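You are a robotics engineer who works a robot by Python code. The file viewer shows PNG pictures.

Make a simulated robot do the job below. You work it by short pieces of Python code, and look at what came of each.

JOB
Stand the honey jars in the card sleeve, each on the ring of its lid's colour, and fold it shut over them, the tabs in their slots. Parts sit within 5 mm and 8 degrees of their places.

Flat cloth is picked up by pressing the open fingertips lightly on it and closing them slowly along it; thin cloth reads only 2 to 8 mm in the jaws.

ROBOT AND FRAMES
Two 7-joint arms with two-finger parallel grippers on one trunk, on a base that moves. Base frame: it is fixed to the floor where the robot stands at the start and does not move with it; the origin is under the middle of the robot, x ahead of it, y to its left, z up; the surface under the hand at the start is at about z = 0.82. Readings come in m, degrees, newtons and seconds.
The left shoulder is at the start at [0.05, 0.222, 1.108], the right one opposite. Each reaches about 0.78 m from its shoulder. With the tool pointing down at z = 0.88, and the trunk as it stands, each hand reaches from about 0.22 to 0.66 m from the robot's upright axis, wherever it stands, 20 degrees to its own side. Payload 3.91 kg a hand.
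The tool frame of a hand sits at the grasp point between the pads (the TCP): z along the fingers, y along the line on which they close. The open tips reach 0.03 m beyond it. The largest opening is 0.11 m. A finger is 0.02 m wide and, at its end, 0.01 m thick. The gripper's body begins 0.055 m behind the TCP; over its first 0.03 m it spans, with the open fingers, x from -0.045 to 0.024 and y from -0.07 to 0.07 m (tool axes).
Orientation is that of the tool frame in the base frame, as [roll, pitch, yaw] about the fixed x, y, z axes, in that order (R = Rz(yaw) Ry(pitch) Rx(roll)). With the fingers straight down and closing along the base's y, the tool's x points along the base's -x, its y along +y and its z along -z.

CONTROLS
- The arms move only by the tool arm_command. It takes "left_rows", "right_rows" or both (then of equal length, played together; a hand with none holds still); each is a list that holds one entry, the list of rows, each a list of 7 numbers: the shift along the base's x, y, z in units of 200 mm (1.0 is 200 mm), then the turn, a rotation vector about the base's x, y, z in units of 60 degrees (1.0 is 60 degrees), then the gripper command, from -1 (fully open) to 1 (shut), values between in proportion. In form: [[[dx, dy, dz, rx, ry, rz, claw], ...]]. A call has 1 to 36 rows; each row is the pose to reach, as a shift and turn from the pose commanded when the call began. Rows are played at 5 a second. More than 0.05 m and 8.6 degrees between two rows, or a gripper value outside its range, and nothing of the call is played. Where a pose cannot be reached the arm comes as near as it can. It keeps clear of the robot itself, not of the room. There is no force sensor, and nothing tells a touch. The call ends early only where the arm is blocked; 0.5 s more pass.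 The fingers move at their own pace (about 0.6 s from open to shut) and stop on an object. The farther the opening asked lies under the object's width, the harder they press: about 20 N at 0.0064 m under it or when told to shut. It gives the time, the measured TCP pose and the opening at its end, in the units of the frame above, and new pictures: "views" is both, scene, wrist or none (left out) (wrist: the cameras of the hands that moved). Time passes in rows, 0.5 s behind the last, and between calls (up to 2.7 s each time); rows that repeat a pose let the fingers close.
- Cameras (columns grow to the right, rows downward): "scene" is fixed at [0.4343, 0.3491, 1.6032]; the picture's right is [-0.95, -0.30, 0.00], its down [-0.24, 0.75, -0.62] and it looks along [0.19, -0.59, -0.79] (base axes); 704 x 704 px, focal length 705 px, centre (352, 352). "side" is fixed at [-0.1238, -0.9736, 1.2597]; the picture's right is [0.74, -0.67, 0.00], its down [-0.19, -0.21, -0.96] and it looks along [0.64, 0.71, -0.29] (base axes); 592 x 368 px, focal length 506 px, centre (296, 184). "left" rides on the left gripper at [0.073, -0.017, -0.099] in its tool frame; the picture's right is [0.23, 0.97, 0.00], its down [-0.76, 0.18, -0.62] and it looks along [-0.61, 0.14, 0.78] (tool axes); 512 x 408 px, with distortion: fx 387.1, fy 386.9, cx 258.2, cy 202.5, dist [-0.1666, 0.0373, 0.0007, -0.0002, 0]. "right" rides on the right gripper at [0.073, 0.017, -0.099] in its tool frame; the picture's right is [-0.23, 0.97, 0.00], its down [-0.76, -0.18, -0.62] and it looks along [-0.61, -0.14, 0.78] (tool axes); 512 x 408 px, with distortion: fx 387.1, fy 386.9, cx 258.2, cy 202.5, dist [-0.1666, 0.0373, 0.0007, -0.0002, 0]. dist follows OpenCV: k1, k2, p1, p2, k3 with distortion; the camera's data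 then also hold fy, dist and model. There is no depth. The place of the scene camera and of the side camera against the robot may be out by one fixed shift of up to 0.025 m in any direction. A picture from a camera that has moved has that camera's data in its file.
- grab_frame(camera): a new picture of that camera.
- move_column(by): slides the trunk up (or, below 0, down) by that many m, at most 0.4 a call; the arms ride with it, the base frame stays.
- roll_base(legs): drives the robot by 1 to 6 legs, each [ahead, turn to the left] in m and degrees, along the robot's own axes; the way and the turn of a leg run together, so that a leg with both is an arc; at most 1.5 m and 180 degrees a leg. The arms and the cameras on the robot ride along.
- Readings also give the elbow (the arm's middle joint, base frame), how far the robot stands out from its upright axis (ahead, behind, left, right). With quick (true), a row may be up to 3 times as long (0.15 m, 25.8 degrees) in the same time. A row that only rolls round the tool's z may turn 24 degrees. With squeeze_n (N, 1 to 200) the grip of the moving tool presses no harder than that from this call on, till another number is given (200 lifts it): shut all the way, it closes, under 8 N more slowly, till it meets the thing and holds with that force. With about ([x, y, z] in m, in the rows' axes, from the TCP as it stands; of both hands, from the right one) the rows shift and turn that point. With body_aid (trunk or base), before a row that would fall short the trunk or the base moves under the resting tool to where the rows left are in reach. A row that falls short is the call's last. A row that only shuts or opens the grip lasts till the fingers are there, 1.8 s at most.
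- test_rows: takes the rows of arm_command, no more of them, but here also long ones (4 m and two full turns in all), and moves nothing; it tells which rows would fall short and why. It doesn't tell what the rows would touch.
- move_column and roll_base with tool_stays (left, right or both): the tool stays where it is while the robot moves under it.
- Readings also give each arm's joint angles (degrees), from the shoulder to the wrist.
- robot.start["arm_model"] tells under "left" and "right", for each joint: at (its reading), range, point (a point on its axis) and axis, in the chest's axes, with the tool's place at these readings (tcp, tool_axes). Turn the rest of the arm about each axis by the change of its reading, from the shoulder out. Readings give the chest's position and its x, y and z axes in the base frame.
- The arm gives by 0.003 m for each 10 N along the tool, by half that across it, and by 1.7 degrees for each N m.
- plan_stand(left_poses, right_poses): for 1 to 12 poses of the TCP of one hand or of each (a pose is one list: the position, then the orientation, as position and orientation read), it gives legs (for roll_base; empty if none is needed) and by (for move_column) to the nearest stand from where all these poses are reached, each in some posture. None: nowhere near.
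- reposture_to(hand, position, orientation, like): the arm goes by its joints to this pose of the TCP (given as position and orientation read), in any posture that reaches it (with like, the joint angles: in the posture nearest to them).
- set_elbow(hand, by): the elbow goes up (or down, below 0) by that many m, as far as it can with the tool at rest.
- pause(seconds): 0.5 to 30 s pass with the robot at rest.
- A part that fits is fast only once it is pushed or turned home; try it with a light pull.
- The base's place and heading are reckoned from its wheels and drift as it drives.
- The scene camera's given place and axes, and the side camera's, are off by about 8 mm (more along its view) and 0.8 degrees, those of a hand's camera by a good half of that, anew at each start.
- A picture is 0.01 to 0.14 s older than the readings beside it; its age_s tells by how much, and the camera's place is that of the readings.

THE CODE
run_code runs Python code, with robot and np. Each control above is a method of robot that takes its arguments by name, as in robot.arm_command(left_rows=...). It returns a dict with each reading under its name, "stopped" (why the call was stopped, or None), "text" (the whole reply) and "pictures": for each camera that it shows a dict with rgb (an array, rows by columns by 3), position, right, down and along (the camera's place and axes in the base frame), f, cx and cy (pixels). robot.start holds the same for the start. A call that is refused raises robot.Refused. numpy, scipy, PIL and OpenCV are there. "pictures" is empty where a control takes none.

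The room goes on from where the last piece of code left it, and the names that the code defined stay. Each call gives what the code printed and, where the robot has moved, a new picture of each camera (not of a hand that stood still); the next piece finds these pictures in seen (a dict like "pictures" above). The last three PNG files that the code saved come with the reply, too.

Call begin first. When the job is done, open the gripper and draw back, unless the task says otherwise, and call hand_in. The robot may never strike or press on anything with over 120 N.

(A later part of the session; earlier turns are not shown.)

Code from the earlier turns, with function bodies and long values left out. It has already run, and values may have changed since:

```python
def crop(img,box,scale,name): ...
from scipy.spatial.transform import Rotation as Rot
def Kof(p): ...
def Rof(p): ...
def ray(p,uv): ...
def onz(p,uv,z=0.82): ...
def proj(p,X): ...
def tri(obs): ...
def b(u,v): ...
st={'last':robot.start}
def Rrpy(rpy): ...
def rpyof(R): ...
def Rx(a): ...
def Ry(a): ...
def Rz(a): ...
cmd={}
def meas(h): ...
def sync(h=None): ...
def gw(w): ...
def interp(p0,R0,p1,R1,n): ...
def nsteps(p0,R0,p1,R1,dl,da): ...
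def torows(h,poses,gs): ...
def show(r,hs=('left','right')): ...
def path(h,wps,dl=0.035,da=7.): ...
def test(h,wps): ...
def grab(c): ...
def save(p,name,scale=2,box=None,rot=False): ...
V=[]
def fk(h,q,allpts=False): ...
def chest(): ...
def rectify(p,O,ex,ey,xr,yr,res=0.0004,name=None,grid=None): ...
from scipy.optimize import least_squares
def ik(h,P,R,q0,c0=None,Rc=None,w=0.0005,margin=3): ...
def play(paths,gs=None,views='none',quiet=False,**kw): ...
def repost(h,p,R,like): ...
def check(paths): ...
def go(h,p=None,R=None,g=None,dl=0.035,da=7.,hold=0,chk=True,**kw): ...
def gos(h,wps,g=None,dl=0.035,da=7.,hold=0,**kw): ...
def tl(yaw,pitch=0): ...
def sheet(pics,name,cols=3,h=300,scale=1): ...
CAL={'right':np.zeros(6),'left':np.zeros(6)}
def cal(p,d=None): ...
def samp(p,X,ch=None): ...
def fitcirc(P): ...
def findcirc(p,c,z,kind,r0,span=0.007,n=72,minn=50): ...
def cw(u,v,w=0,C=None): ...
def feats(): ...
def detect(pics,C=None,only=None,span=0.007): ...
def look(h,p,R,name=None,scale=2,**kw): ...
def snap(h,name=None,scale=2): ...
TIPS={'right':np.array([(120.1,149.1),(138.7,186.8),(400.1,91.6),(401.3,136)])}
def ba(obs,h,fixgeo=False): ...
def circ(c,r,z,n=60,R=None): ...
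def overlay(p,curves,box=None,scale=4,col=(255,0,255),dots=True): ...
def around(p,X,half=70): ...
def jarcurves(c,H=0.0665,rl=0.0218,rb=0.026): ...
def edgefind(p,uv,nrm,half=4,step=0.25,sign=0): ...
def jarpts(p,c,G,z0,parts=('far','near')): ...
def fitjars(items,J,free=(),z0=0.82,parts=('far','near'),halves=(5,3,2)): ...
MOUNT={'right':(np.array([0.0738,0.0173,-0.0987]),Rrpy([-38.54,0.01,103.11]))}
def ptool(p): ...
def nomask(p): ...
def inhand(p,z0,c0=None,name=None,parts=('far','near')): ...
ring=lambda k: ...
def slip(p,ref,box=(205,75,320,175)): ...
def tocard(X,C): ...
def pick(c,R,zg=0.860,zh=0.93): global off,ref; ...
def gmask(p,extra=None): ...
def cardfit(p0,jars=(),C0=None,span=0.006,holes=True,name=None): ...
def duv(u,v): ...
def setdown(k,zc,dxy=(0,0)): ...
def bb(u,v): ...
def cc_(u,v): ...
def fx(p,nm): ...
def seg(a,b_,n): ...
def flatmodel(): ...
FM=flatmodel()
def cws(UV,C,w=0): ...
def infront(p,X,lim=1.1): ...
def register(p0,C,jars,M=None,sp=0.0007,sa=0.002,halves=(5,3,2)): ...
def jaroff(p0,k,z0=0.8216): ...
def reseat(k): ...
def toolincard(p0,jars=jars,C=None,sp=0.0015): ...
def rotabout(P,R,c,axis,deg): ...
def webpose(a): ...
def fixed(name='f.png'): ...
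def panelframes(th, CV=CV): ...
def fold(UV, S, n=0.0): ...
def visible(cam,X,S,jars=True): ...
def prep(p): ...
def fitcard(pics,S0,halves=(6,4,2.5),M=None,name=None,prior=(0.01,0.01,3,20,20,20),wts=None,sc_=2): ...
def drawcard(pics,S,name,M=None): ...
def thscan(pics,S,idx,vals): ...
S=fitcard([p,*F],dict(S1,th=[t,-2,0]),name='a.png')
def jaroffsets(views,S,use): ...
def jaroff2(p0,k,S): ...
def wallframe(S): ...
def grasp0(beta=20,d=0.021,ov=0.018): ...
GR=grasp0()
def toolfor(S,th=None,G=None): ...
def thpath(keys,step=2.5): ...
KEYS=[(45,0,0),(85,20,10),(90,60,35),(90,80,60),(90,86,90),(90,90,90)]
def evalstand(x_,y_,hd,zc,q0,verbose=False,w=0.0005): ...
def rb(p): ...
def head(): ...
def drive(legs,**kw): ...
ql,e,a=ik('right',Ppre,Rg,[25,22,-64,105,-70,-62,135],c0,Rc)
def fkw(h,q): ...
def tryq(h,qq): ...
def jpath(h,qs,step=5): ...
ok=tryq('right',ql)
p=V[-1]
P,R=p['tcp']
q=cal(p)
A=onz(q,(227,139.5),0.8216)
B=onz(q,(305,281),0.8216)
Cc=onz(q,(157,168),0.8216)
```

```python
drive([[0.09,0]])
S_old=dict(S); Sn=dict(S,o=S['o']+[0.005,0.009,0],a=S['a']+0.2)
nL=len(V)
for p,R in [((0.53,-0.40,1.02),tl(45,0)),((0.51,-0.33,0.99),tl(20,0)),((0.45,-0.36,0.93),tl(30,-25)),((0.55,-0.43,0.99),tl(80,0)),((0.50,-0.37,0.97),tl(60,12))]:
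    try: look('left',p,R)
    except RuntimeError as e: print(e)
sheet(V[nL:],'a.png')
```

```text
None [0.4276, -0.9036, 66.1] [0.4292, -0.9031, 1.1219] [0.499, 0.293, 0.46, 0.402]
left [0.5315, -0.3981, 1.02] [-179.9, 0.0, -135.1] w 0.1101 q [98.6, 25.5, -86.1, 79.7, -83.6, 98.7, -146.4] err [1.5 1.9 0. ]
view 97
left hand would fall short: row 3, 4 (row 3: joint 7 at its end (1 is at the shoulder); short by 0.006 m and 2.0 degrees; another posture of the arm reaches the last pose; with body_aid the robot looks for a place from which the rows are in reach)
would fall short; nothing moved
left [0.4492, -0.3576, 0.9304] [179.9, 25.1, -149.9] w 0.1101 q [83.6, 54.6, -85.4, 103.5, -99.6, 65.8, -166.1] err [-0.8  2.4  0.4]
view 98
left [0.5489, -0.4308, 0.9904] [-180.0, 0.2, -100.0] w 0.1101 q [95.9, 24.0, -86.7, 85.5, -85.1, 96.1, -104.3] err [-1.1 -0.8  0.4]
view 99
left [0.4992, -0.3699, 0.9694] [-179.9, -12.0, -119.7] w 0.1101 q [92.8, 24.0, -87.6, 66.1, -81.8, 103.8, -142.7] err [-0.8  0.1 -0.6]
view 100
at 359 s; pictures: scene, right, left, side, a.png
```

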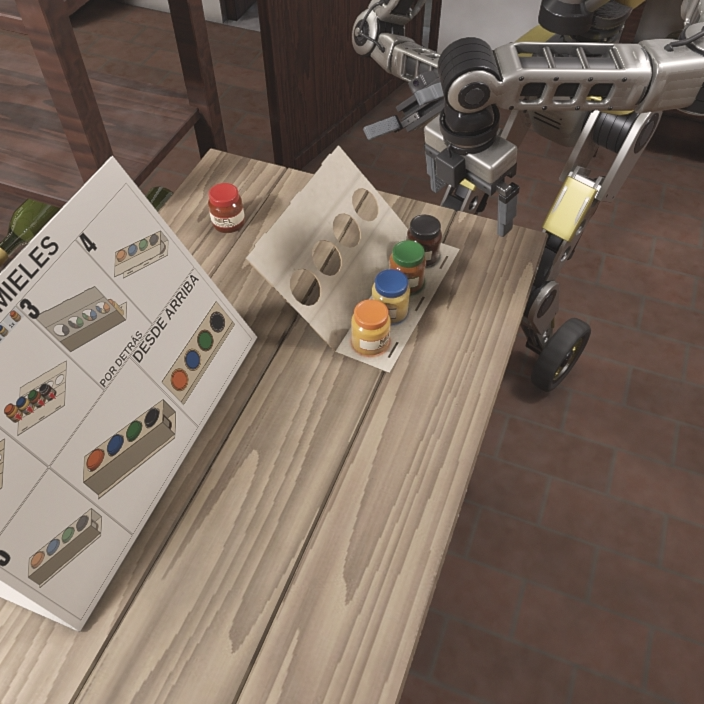

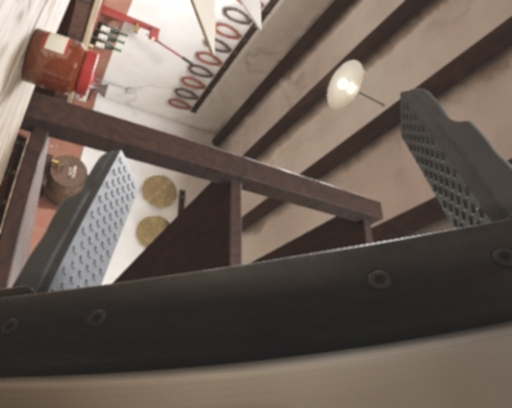

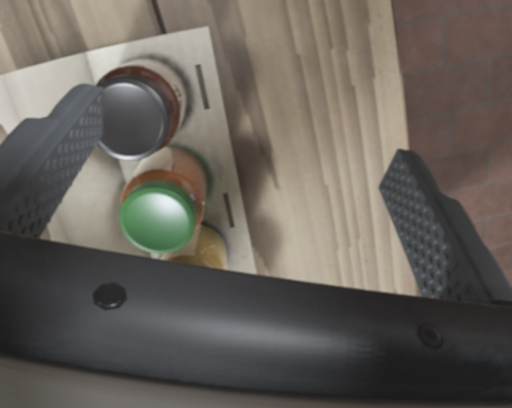

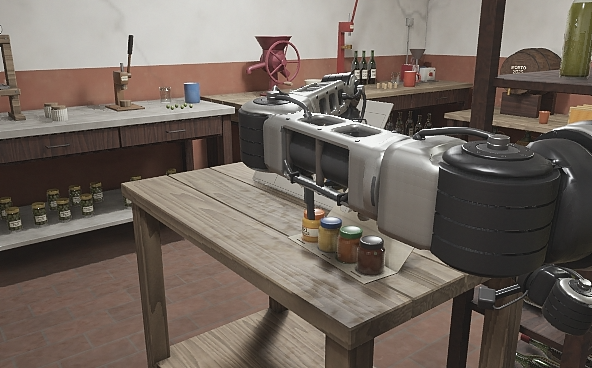

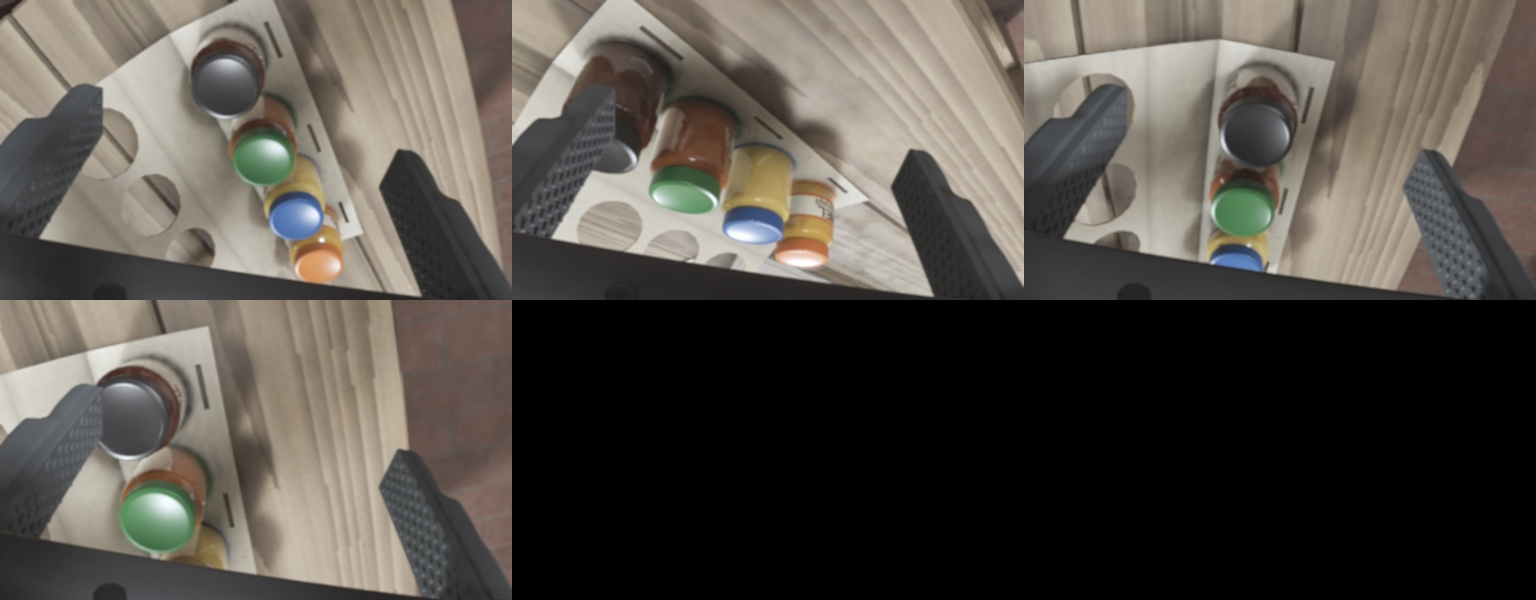

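```python
go('left',(0.36,-0.42,1.03),tl(50,-10))
save(V[nL],'b.png',8,box=(60,70,140,150));save(V[nL],'c.png',8,box=(360,135,440,215))
U=Rz(Sn['a'])[:,1]; offs=-0.08*U+[0,0,0.02]
TP=thpath(KEYS,6)
dry=[(toolfor(Sn,th)[0]+offs,toolfor(Sn,th)[1]) for th in TP]
go('right',*dry[0],dl=0.02)
check({'right':dry[1:]})
nR=len(V)
for a,b_ in ((1,12),(12,22),(22,30),(30,len(dry))):
    play({'right':dry[a:b_]+[dry[b_-1]]*3}); print(TP[b_-1],st['last']['right_elbow']); snap('right')
sheet(V[nR:],'a.png',cols=2,scale=1.5)
```

```text
left [0.3561, -0.4211, 1.0317] [-180.0, 10.1, -130.0] w 0.1101 q [97.5, 63.7, -78.9, 115.1, -85.3, 96.5, -144.2] err [-3.9 -1.1  1.7]
right [0.676, -0.5388, 0.9383] [70.8, 41.3, 144.0] w 0.1103 q [19.5, 28.9, -67.0, 117.9, -73.2, -69.3, 134.3] err [ 0.0387 -0.4606 -1.9442]
right hand would fall short: row 30, 31, 32, 33, 34, 35, 36 (row 30: the arm would meet the robot's body; short by 0.002 m and 123.0 degrees; another posture of the arm reaches the last pose; with body_aid the robot looks for a place from which the rows are in reach)
Traceback (most recent call last):
  File "code68", line 8, in <module>
    check({'right':dry[1:]})
    ~~~~~^^^^^^^^^^^^^^^^^^^
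  File "code12", line 11, in check
    print(r['text']); raise RuntimeError('would fall short; nothing moved')
                      ^^^^^^^^^^^^^^^^^^^^^^^^^^^^^^^^^^^^^^^^^^^^^^^^^^^^^
RuntimeError: would fall short; nothing moved
at 362 s; pictures: scene, right, left, side, b.png, c.png
```

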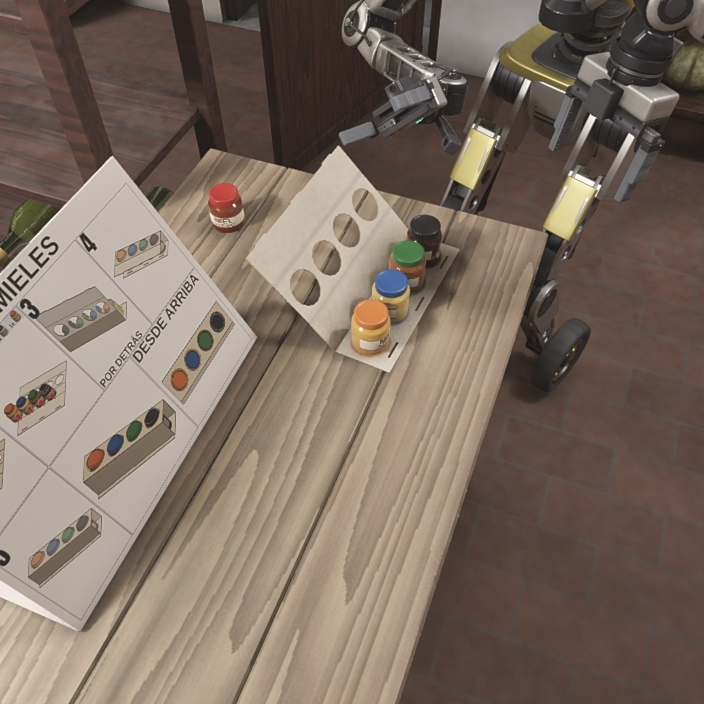

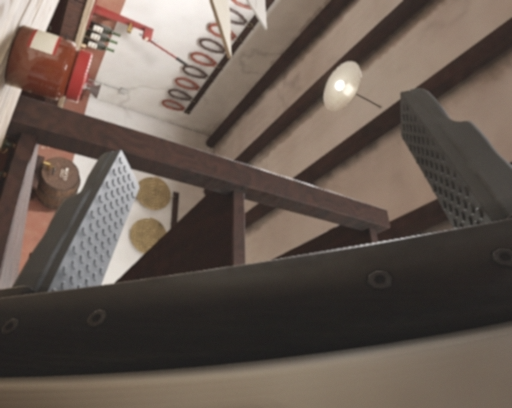

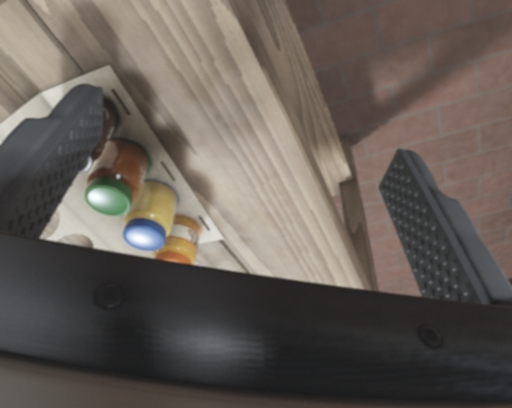

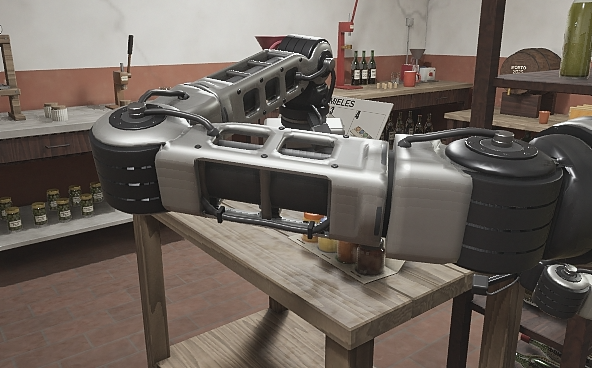

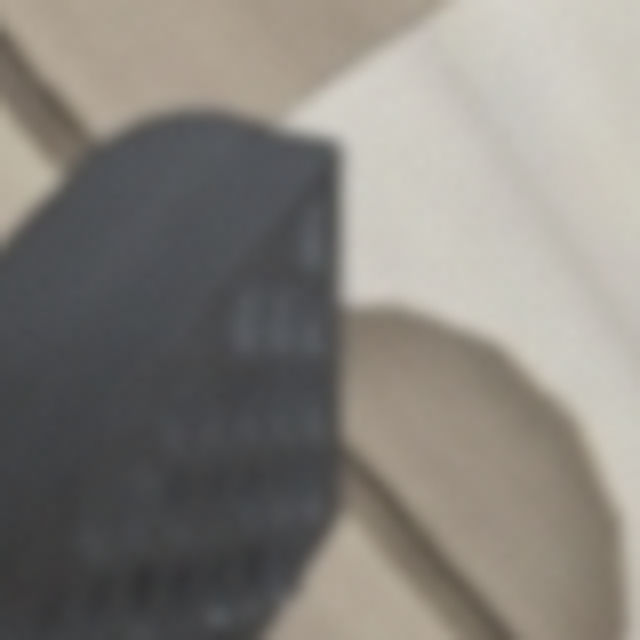

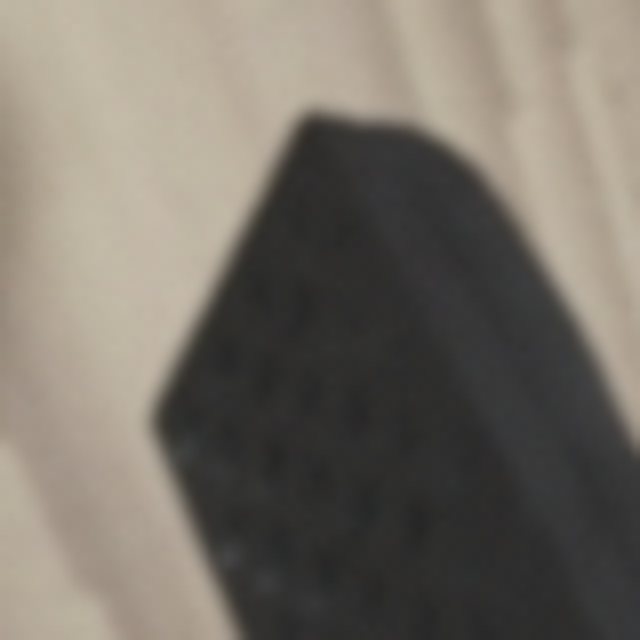

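```python
def torows(h,poses,gs):
    p0,R0=cmd[h]; rows=[]; prev=np.zeros(3)
    for (p,R),g in zip(poses,gs):
        rv=Rot.from_matrix(R@R0.T).as_rotvec(); n=np.linalg.norm(rv)
        if n>1e-6:
            alt=rv*(1-2*np.pi/n)
            if np.linalg.norm(alt-prev)<np.linalg.norm(rv-prev): rv=alt
        prev=rv
        rows.append([*map(float,(p-p0)/0.2),*map(float,np.degrees(rv)/60),float(g)])
    return rows
for nm,P_ in (('dry',dry[1:]),('real',[toolfor(Sn,th) for th in TP])):
    try: check({'right':P_}); print(nm,'ok')
    except RuntimeError as e: print(nm,e)
```

```text
dry ok
real ok
at 362 s; pictures: scene, side
```

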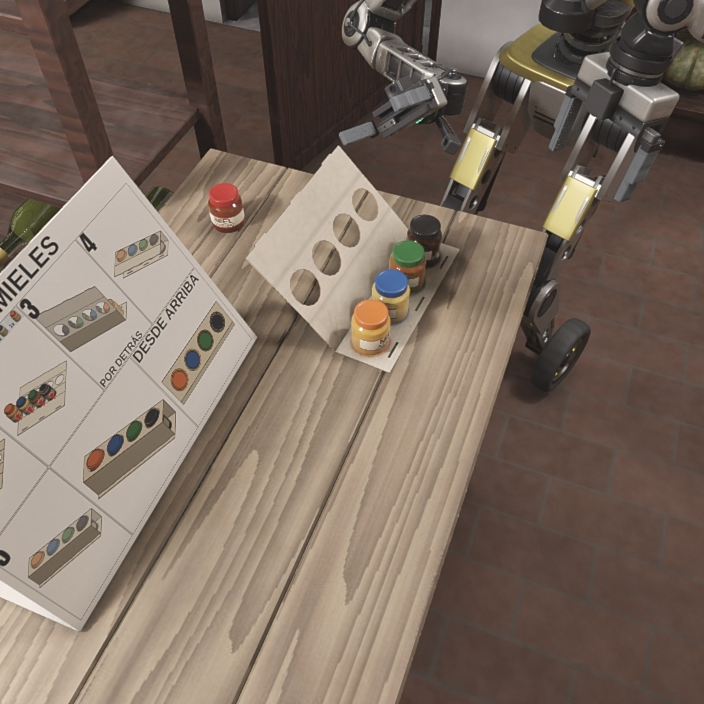

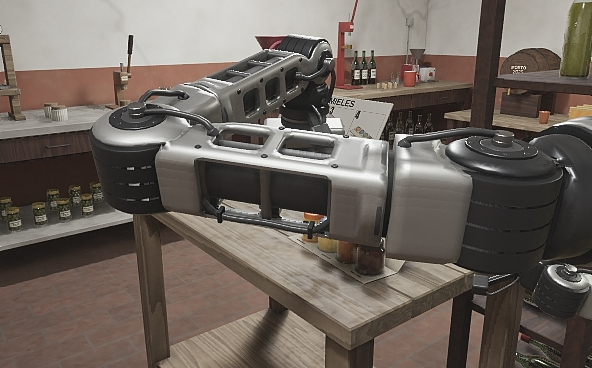

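```python
nR=len(V); ERR=[]
for a,b_ in ((1,10),(10,18),(18,25),(25,30),(30,35),(35,len(dry))):
    play({'right':dry[a:b_]+[dry[b_-1]]*3}); 
    e=np.degrees(Rot.from_matrix(meas('right')[1]@cmd['right'][1].T).as_rotvec())
    print(TP[b_-1],st['last']['right_elbow'],'rot err',e.round(2)); snap('right')
sheet(V[nR:],'a.png',cols=3,scale=1)
```

```text
right [0.5886, -0.527, 0.9784] [-20.6, 68.6, 62.5] w 0.1103 q [29.9, 25.5, -77.5, 119.4, -72.7, -63.1, 81.7] err [-1.0752 -1.4792 -0.905 ]
[75.  15.   7.5] [0.8096, -0.8599, 0.8846] rot err [0.16 0.1  0.26]
view 101
right [0.5292, -0.5158, 0.9618] [-76.0, 33.3, 16.0] w 0.1103 q [40.1, 23.3, -86.9, 119.1, -58.3, -59.2, 33.7] err [-0.0897  0.75   -0.8366]
[87.0833 36.6667 20.4167] [0.8182, -0.8195, 0.9087] rot err [ 0.12 -0.04  0.2 ]
view 102
right [0.5025, -0.5117, 0.9279] [-91.8, -4.5, 11.7] w 0.1103 q [51.1, 19.7, -96.6, 118.8, -38.9, -65.5, -6.7] err [ 0.1804  0.8433 -0.6382]
[90. 60. 35.] [0.8176, -0.7786, 0.942] rot err [-0.12  0.18  0.07]
view 103
right [0.4997, -0.5136, 0.9061] [-102.7, -30.8, 15.2] w 0.1103 q [58.7, 15.8, -102.6, 118.7, -25.9, -74.7, -31.8] err [ 0.6956 -1.5492 -0.9664]
[90.    72.5   50.625] [0.8112, -0.7477, 0.9637] rot err [-0.12  0.07  0.1 ]
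view 104
right [0.5018, -0.5107, 0.8872] [-122.9, -56.1, 29.1] w 0.1103 q [65.7, 9.6, -107.9, 116.4, -14.1, -86.0, -54.1] err [-0.8673  1.895  -3.0678]
[90. 82. 70.] [0.7917, -0.7156, 0.9917] rot err [-0.06 -0.07 -0.36]
view 105
right [0.51, -0.5136, 0.8779] [179.8, -70.2, 81.5] w 0.1103 q [71.4, 2.6, -113.5, 112.9, -4.9, -96.6, -72.9] err [ 0.149   0.0622 -0.815 ]
[90. 90. 90.] [0.7594, -0.689, 1.0199] rot err [ 0.19 -0.1  -0.24]
view 106
at 374 s; pictures: scene, right, side, a.png
```

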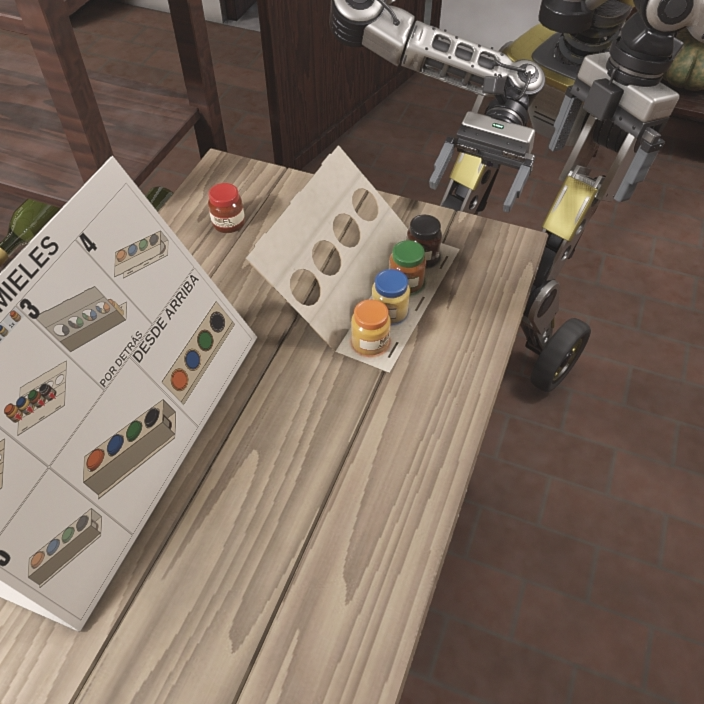

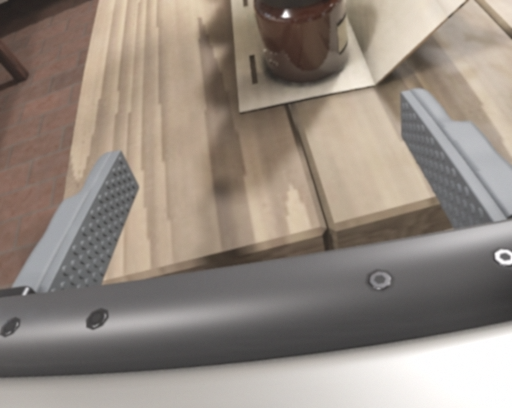

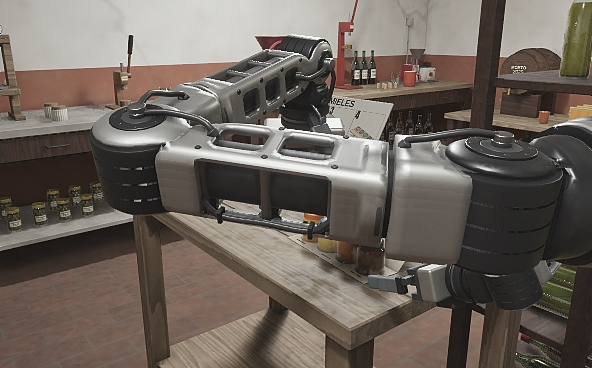

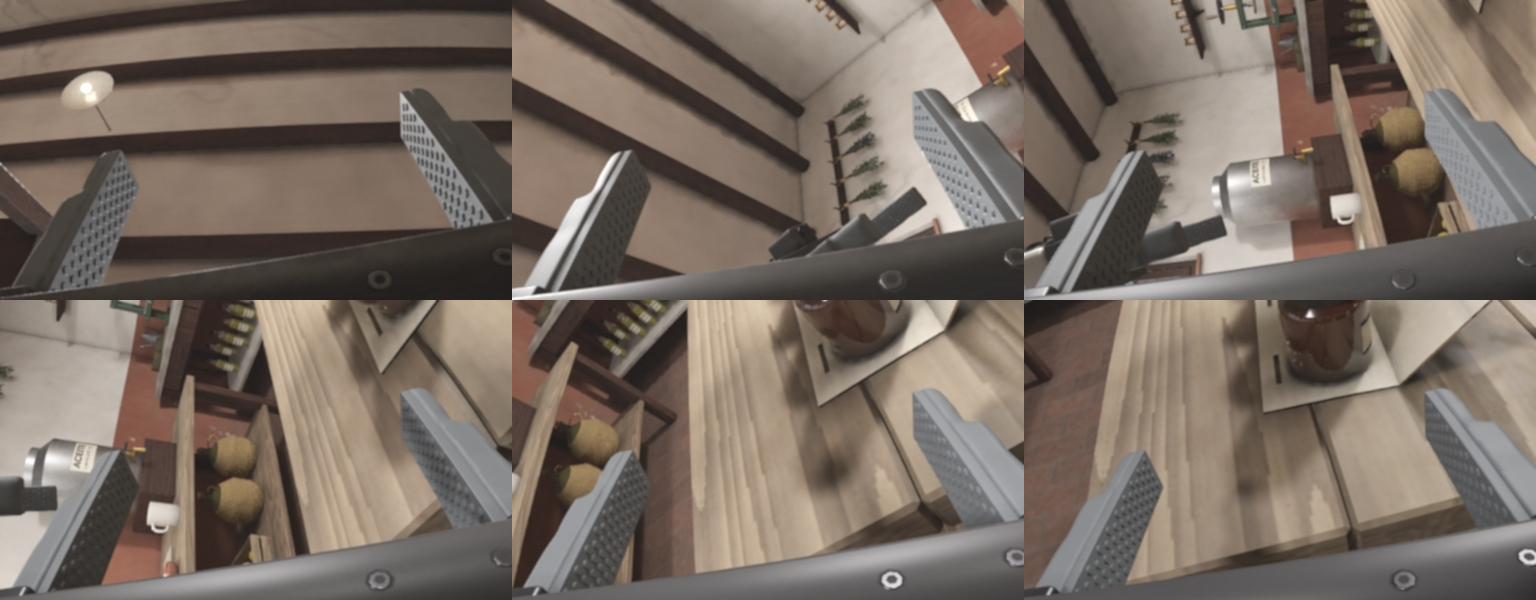

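```python
Pd,Rd=cmd['right']; Vv=Rz(Sn['a'])[:,0]
Rl=Rot.from_rotvec(Vv*np.radians(15)).as_matrix()@Rd
look('right',Pd+0.06*Vv+0.03*U+[0,0,0.035],Rl)
look('right',Pd+0.10*Vv+0.02*U+[0,0,0.075],Rot.from_rotvec(Vv*np.radians(20)).as_matrix()@Rd)
TIPS['left']=np.array([(102.6,87.3),(102.0,134.0),(398.3,147.5),(378.2,186.8)])
def slotmodel():
    M=[]
    for u in (-0.0927,0,0.0927):
        M+=[seg((u-0.012,-0.0358),(u+0.012,-0.0358),6),seg((u-0.012,-0.0326),(u+0.012,-0.0326),6)]
    return np.vstack(M)
def joint(views,S0,calh='left',halves=(10,6,4,2.5),name=None):
    n=len(views); x=np.r_[S0['o'],S0['a'],S0['th'],CAL[calh],np.zeros(6*n)]; x0=x.copy(); masks=[gmask(p) for p in views]
    un=lambda x: dict(o=x[:3].copy(),a=x[3],th=x[4:7].copy())
    def cam(i,x):
        p=views[i]; q=cal(cal(p,x[7:13] if p['hand']==calh else None),x[13+6*i:19+6*i]); q['mask']=masks[i]; return q
    pt=[p for p in views if p['hand']==calh][0]; Pt,Rt=ptool(pt)
    tips=[Pt+Rt@np.array([sx*0.0096,sy*0.0551,0.0298]) for sy in (-1,1) for sx in (1,-1)]
    for half in halves:
        S=un(x);E=[];X=fold(FM[:,:2],S);X2=fold(FM[:,:2]+FM[:,2:]*1e-4,S)
        for i in range(n):
            p=cam(i,x);k=infront(p,X)&visible(p['position'],X,S)
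            uv=proj(p,X[k]);t=proj(p,X2[k])-uv;t/=np.linalg.norm(t,axis=1)[:,None];nn=np.c_[t[:,1],-t[:,0]]
            e,ok=edgefind(p,uv,nn,half);E.append((np.where(k)[0][ok],e[ok],nn[ok]))
        def f(x):
            X=fold(FM[:,:2],un(x)); r=[((proj(cam(i,x),X[e[0]])-e[1])*e[2]).sum(1)/0.8 for i,e in enumerate(E) if len(e[0])]
            r=np.concatenate(r); r=np.sign(r)*np.sqrt(np.log1p(r*r))
            return np.r_[r,(proj(cal(pt,x[7:13]),tips)-TIPS[calh]).ravel()/0.7,(x[:7]-x0[:7])/[.01,.01,.001,1,2,2,1],x[7:10]/0.005,x[10:13]/0.009,(x[13:].reshape(-1,6)/([0.0005]*3+[0.0015]*3)).ravel()]
        s_=least_squares(f,x,x_scale='jac',max_nfev=25);x=s_.x
    print('n',[len(e[0]) for e in E],'med',np.median(np.abs(s_.fun[:sum(len(e[0]) for e in E)]))*0.8); print(x[:13]); print(x[13:].reshape(-1,6)*1000)
    if name: drawcard([cam(i,x) for i in range(n)][:4],un(x),name)
    return un(x),x[7:13]
views=[V[-1],V[-2],V[nL],V[nL+1],V[nL+2],V[nL+3],V[106],V[105]]
Sn,cl=joint(views,Sn,name='a.png')
```

```text
right [0.5727, -0.4913, 0.9129] [-177.8, -84.9, 79.3] w 0.1103 q [76.7, 11.9, -118.9, 115.2, -19.7, -94.3, -67.7] err [-0.908   1.5046 -0.815 ]
view 107
right [0.6101, -0.5057, 0.9516] [-140.4, -89.9, 41.9] w 0.1103 q [81.8, 19.6, -121.0, 123.4, -24.2, -95.6, -67.0] err [-1.6043  2.8739 -2.115 ]
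view 108
n [193, 156, 130, 109, 103, 58, 48, 35] med 0.18273820300488933
[ 0.5715 -0.2942  0.8213 -8.1043 45.3571 -1.023  -0.5312  0.0022  0.0025  0.0056 -0.0001  0.0022  0.0031]
[[ 0.0299 -0.1118 -0.6125 -0.4896  1.3213  0.1403]
 [ 0.4352 -0.0402 -1.1147  0.6589  0.5269 -0.4884]
 [ 0.1894  0.3441 -0.8882  0.0418  0.5825 -0.8229]
 [ 1.0407 -1.2903 -0.712   1.786   0.6453  0.1658]
 [ 0.0722 -0.3121  0.7695  0.6116  0.6907  1.0158]
 [-0.0452  0.6916  0.4574 -1.5372  0.0565 -0.5105]
 [ 0.4544 -0.7294  0.259   0.7712  1.6744 -0.0683]
 [ 0.5272 -0.0928 -0.1461  0.4174  1.0375  0.3617]]
at 377 s; pictures: scene, right, side, a.png
```

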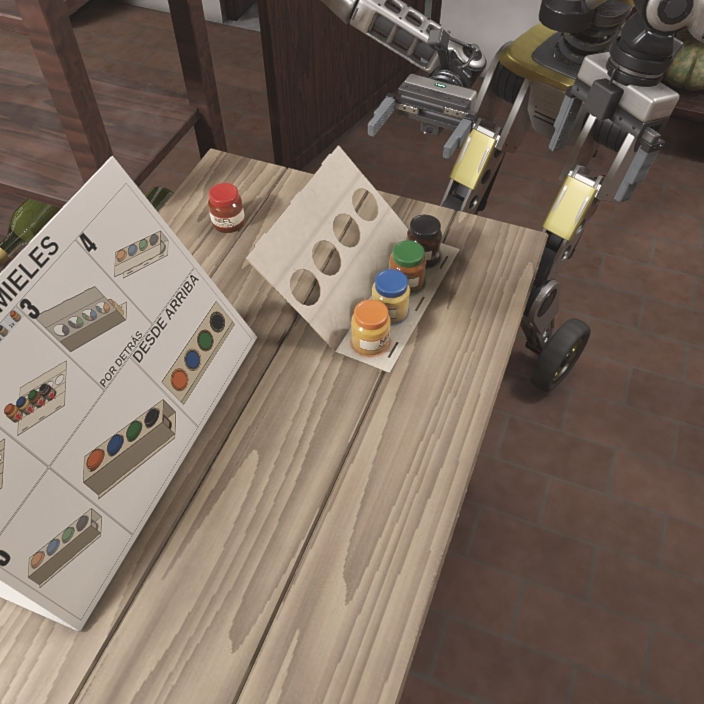

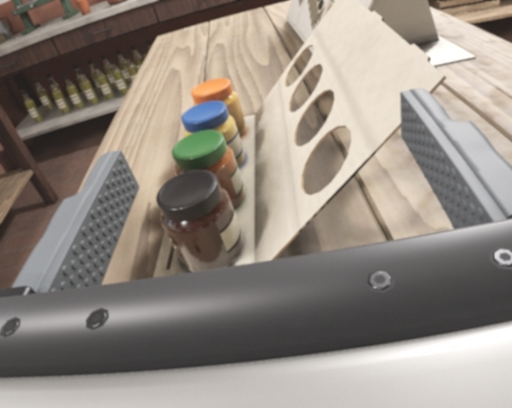

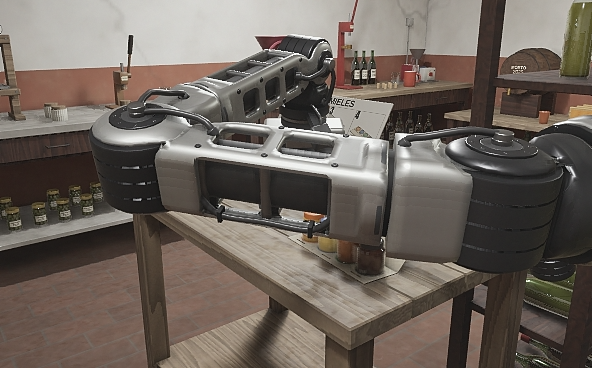

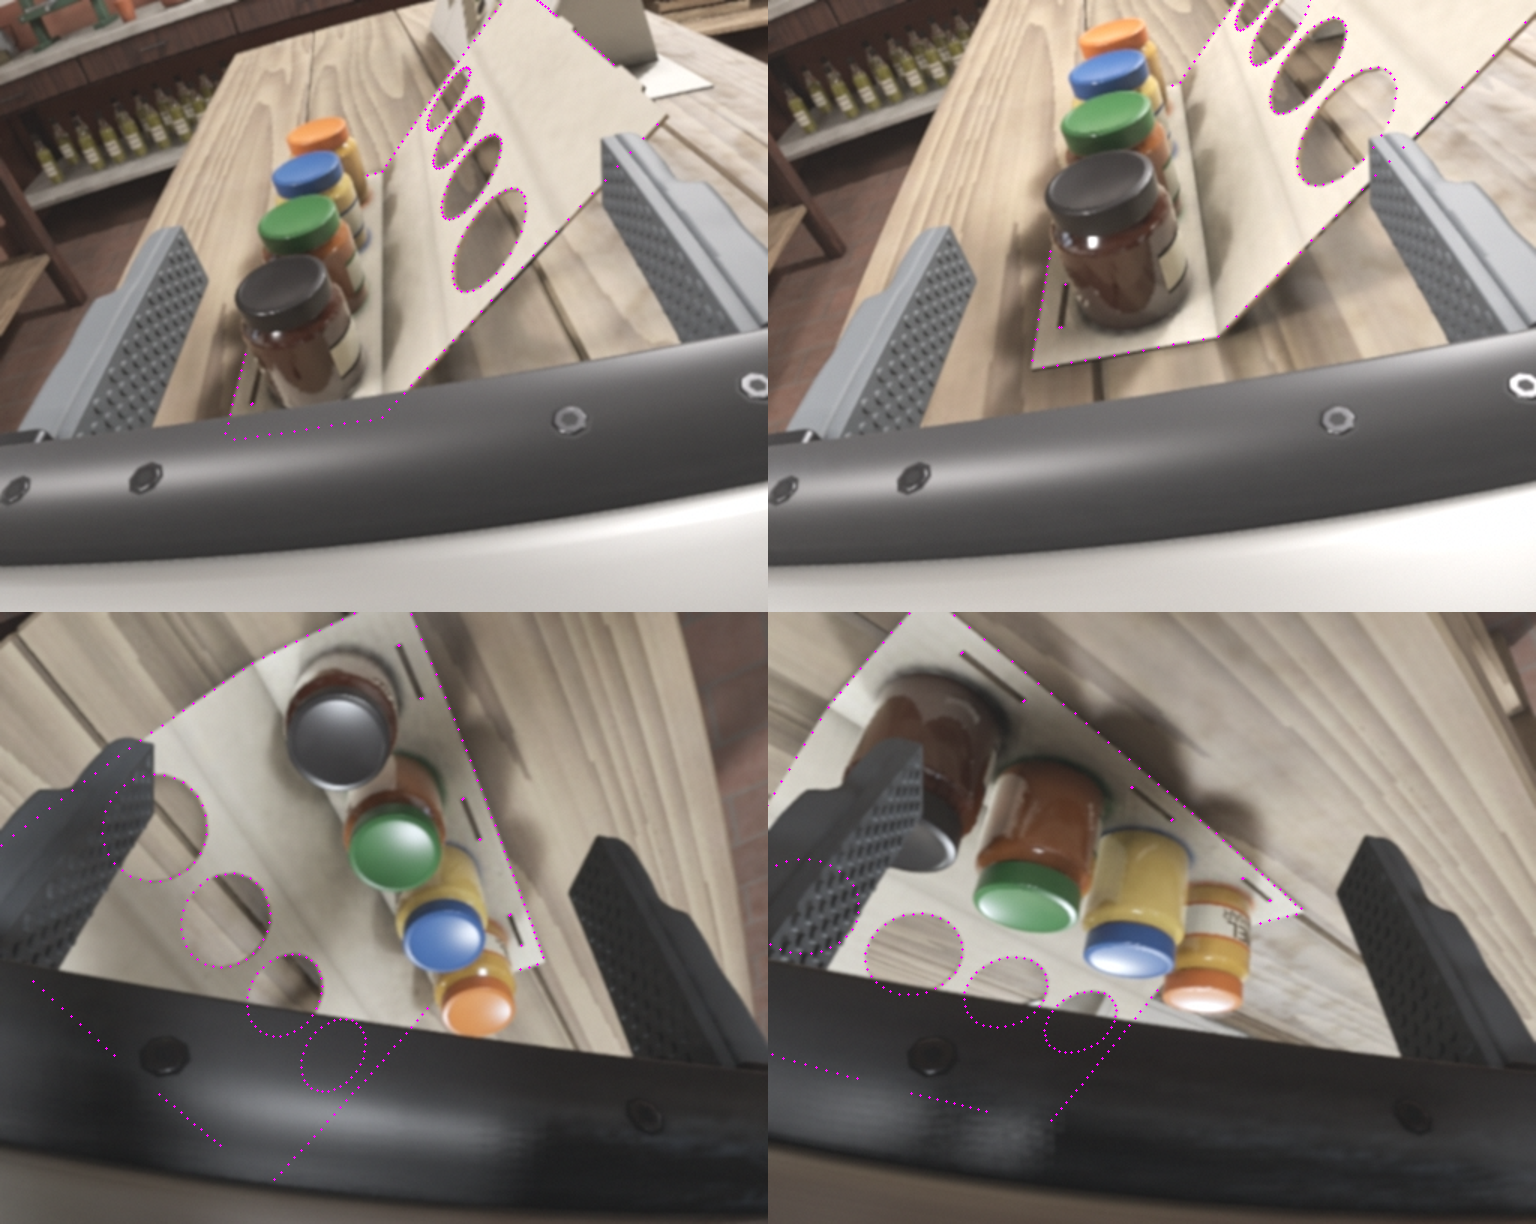

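```python
CAL['left']=cl.copy()
Fs=fx(grab('scene'),'scene'); Ssc=fitcard([Fs],S_old,prior=(0.003,0.003,0.5,1,1,1))
def tonew(p):
    q=dict(p); Rr=Rz(Sn0['a']-Ssc['a']); q['position']=Sn0['o']+Rr@(p['position']-Ssc['o'])
    for k in ('right','down','along'): q[k]=Rr@p[k]
    return q
Sn0=dict(Sn); S=dict(Sn); U=Rz(S['a'])[:,1]; Vv=Rz(S['a'])[:,0]
def scenepic(): return tonew(fx(grab('scene'),'scene'))
gos('right',[dry[-1]],dl=0.02,g=gw(0.024))
P_=dry[::-1][1:]; check({'right':P_}); play({'right':P_})
Pg,Rg=toolfor(S)
go('right',Pg-Rg[:,2]*0.035,Rg,dl=0.012,hold=3)
pr=snap('right')
pl=look('left',(0.56,-0.42,1.02),tl(25,-5),'a.png')
```

```text
card [ 0.571  -0.309  -8.7862 44.6015 -0.2251  0.1196] n [270] med px 0.11
right [0.5077, -0.5137, 0.8785] [180.0, -70.3, 81.2] w 0.0234 q [70.3, 2.3, -113.1, 112.4, -5.8, -97.0, -73.5] err [-2.151  -0.0378 -0.215 ]
right [0.6754, -0.5375, 0.9387] [70.8, 41.1, 144.4] w 0.0234 q [18.8, 28.7, -66.2, 118.0, -73.4, -68.4, 134.2] err [-0.5613  0.8394 -1.5442]
right [0.671, -0.484, 0.9102] [71.7, 40.5, 145.1] w 0.0234 q [22.8, 21.4, -65.3, 103.5, -74.1, -64.3, 140.8] err [-0.9853  0.4637 -0.8558]
view 109
left [0.5604, -0.4197, 1.02] [-179.9, 5.0, -155.0] w 0.1101 q [95.5, 24.1, -82.3, 84.5, -87.5, 95.7, -160.4] err [0.4 0.3 0. ]
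view 110
at 391 s; pictures: scene, right, left, side, a.png
```

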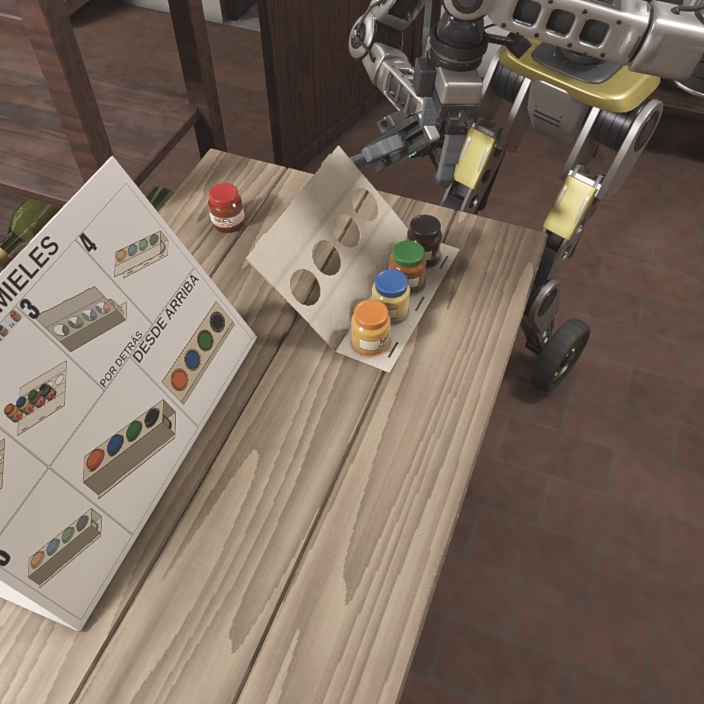

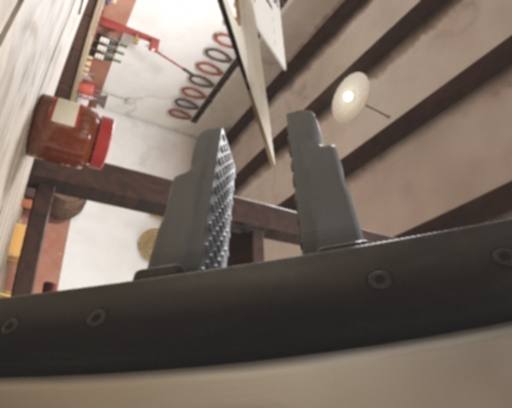

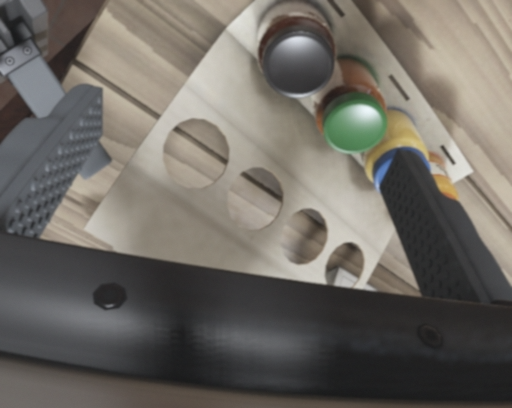

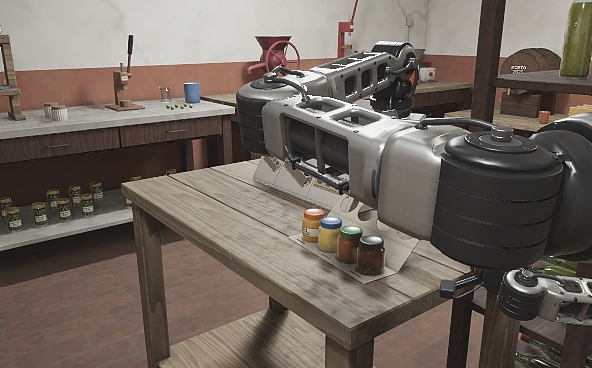

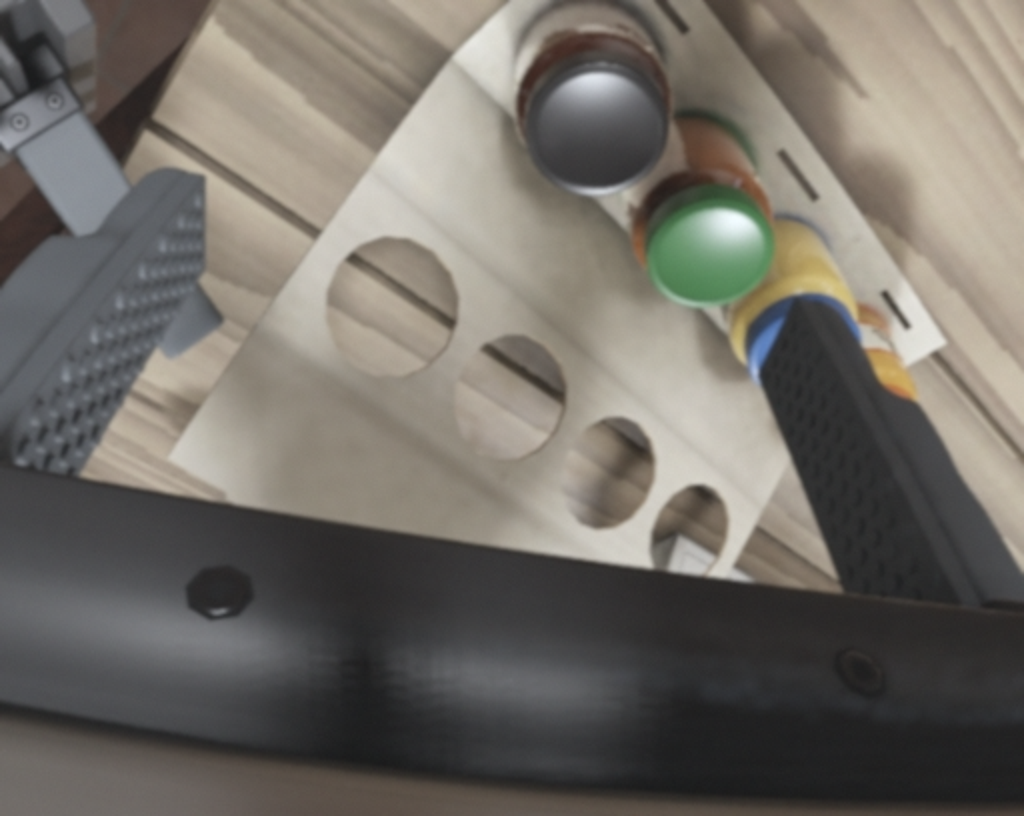

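```python
gos('left',[((0.47,-0.38,1.03),tl(35,-10)),((0.43,-0.345,0.98),tl(28,-15))],hold=2)
go('right',Pg+[0.0007,-0.0005,0.0008],dl=0.008,hold=3)
pr=snap('right');pl=snap('left');ps=scenepic()
def outline():
    return np.vstack([FM,seg((-0.128,0.212),(-0.108,0.212),6)])
drawcard([pr,pl,ps],S,'a.png')
P,R=ptool(pr); O,Rw_=wallframe(S); print('tool in wall frame',Rw_.T@(P-O)*1000,GR[0]*1000,np.degrees(Rot.from_matrix(Rw_.T@R@GR[1].T).as_rotvec()))
```

```text
left [0.431, -0.3456, 0.9793] [179.5, 14.9, -151.1] w 0.1101 q [96.9, 50.9, -92.0, 95.5, -87.7, 78.2, -172.6] err [ 1.  -0.6 -0.7]
right [0.6848, -0.4541, 0.9184] [71.7, 40.5, 145.1] w 0.0234 q [27.0, 19.9, -63.6, 99.2, -70.9, -61.6, 141.4] err [-1.0752 -0.4791 -1.7417]
view 111
view 112
tool in wall frame [  17.3078 -140.1924   -0.3098] [  16.8958 -141.2763    0.    ] [ 0.0545  0.1062 -0.0425]
at 395 s; pictures: scene, right, left, side, a.png
```

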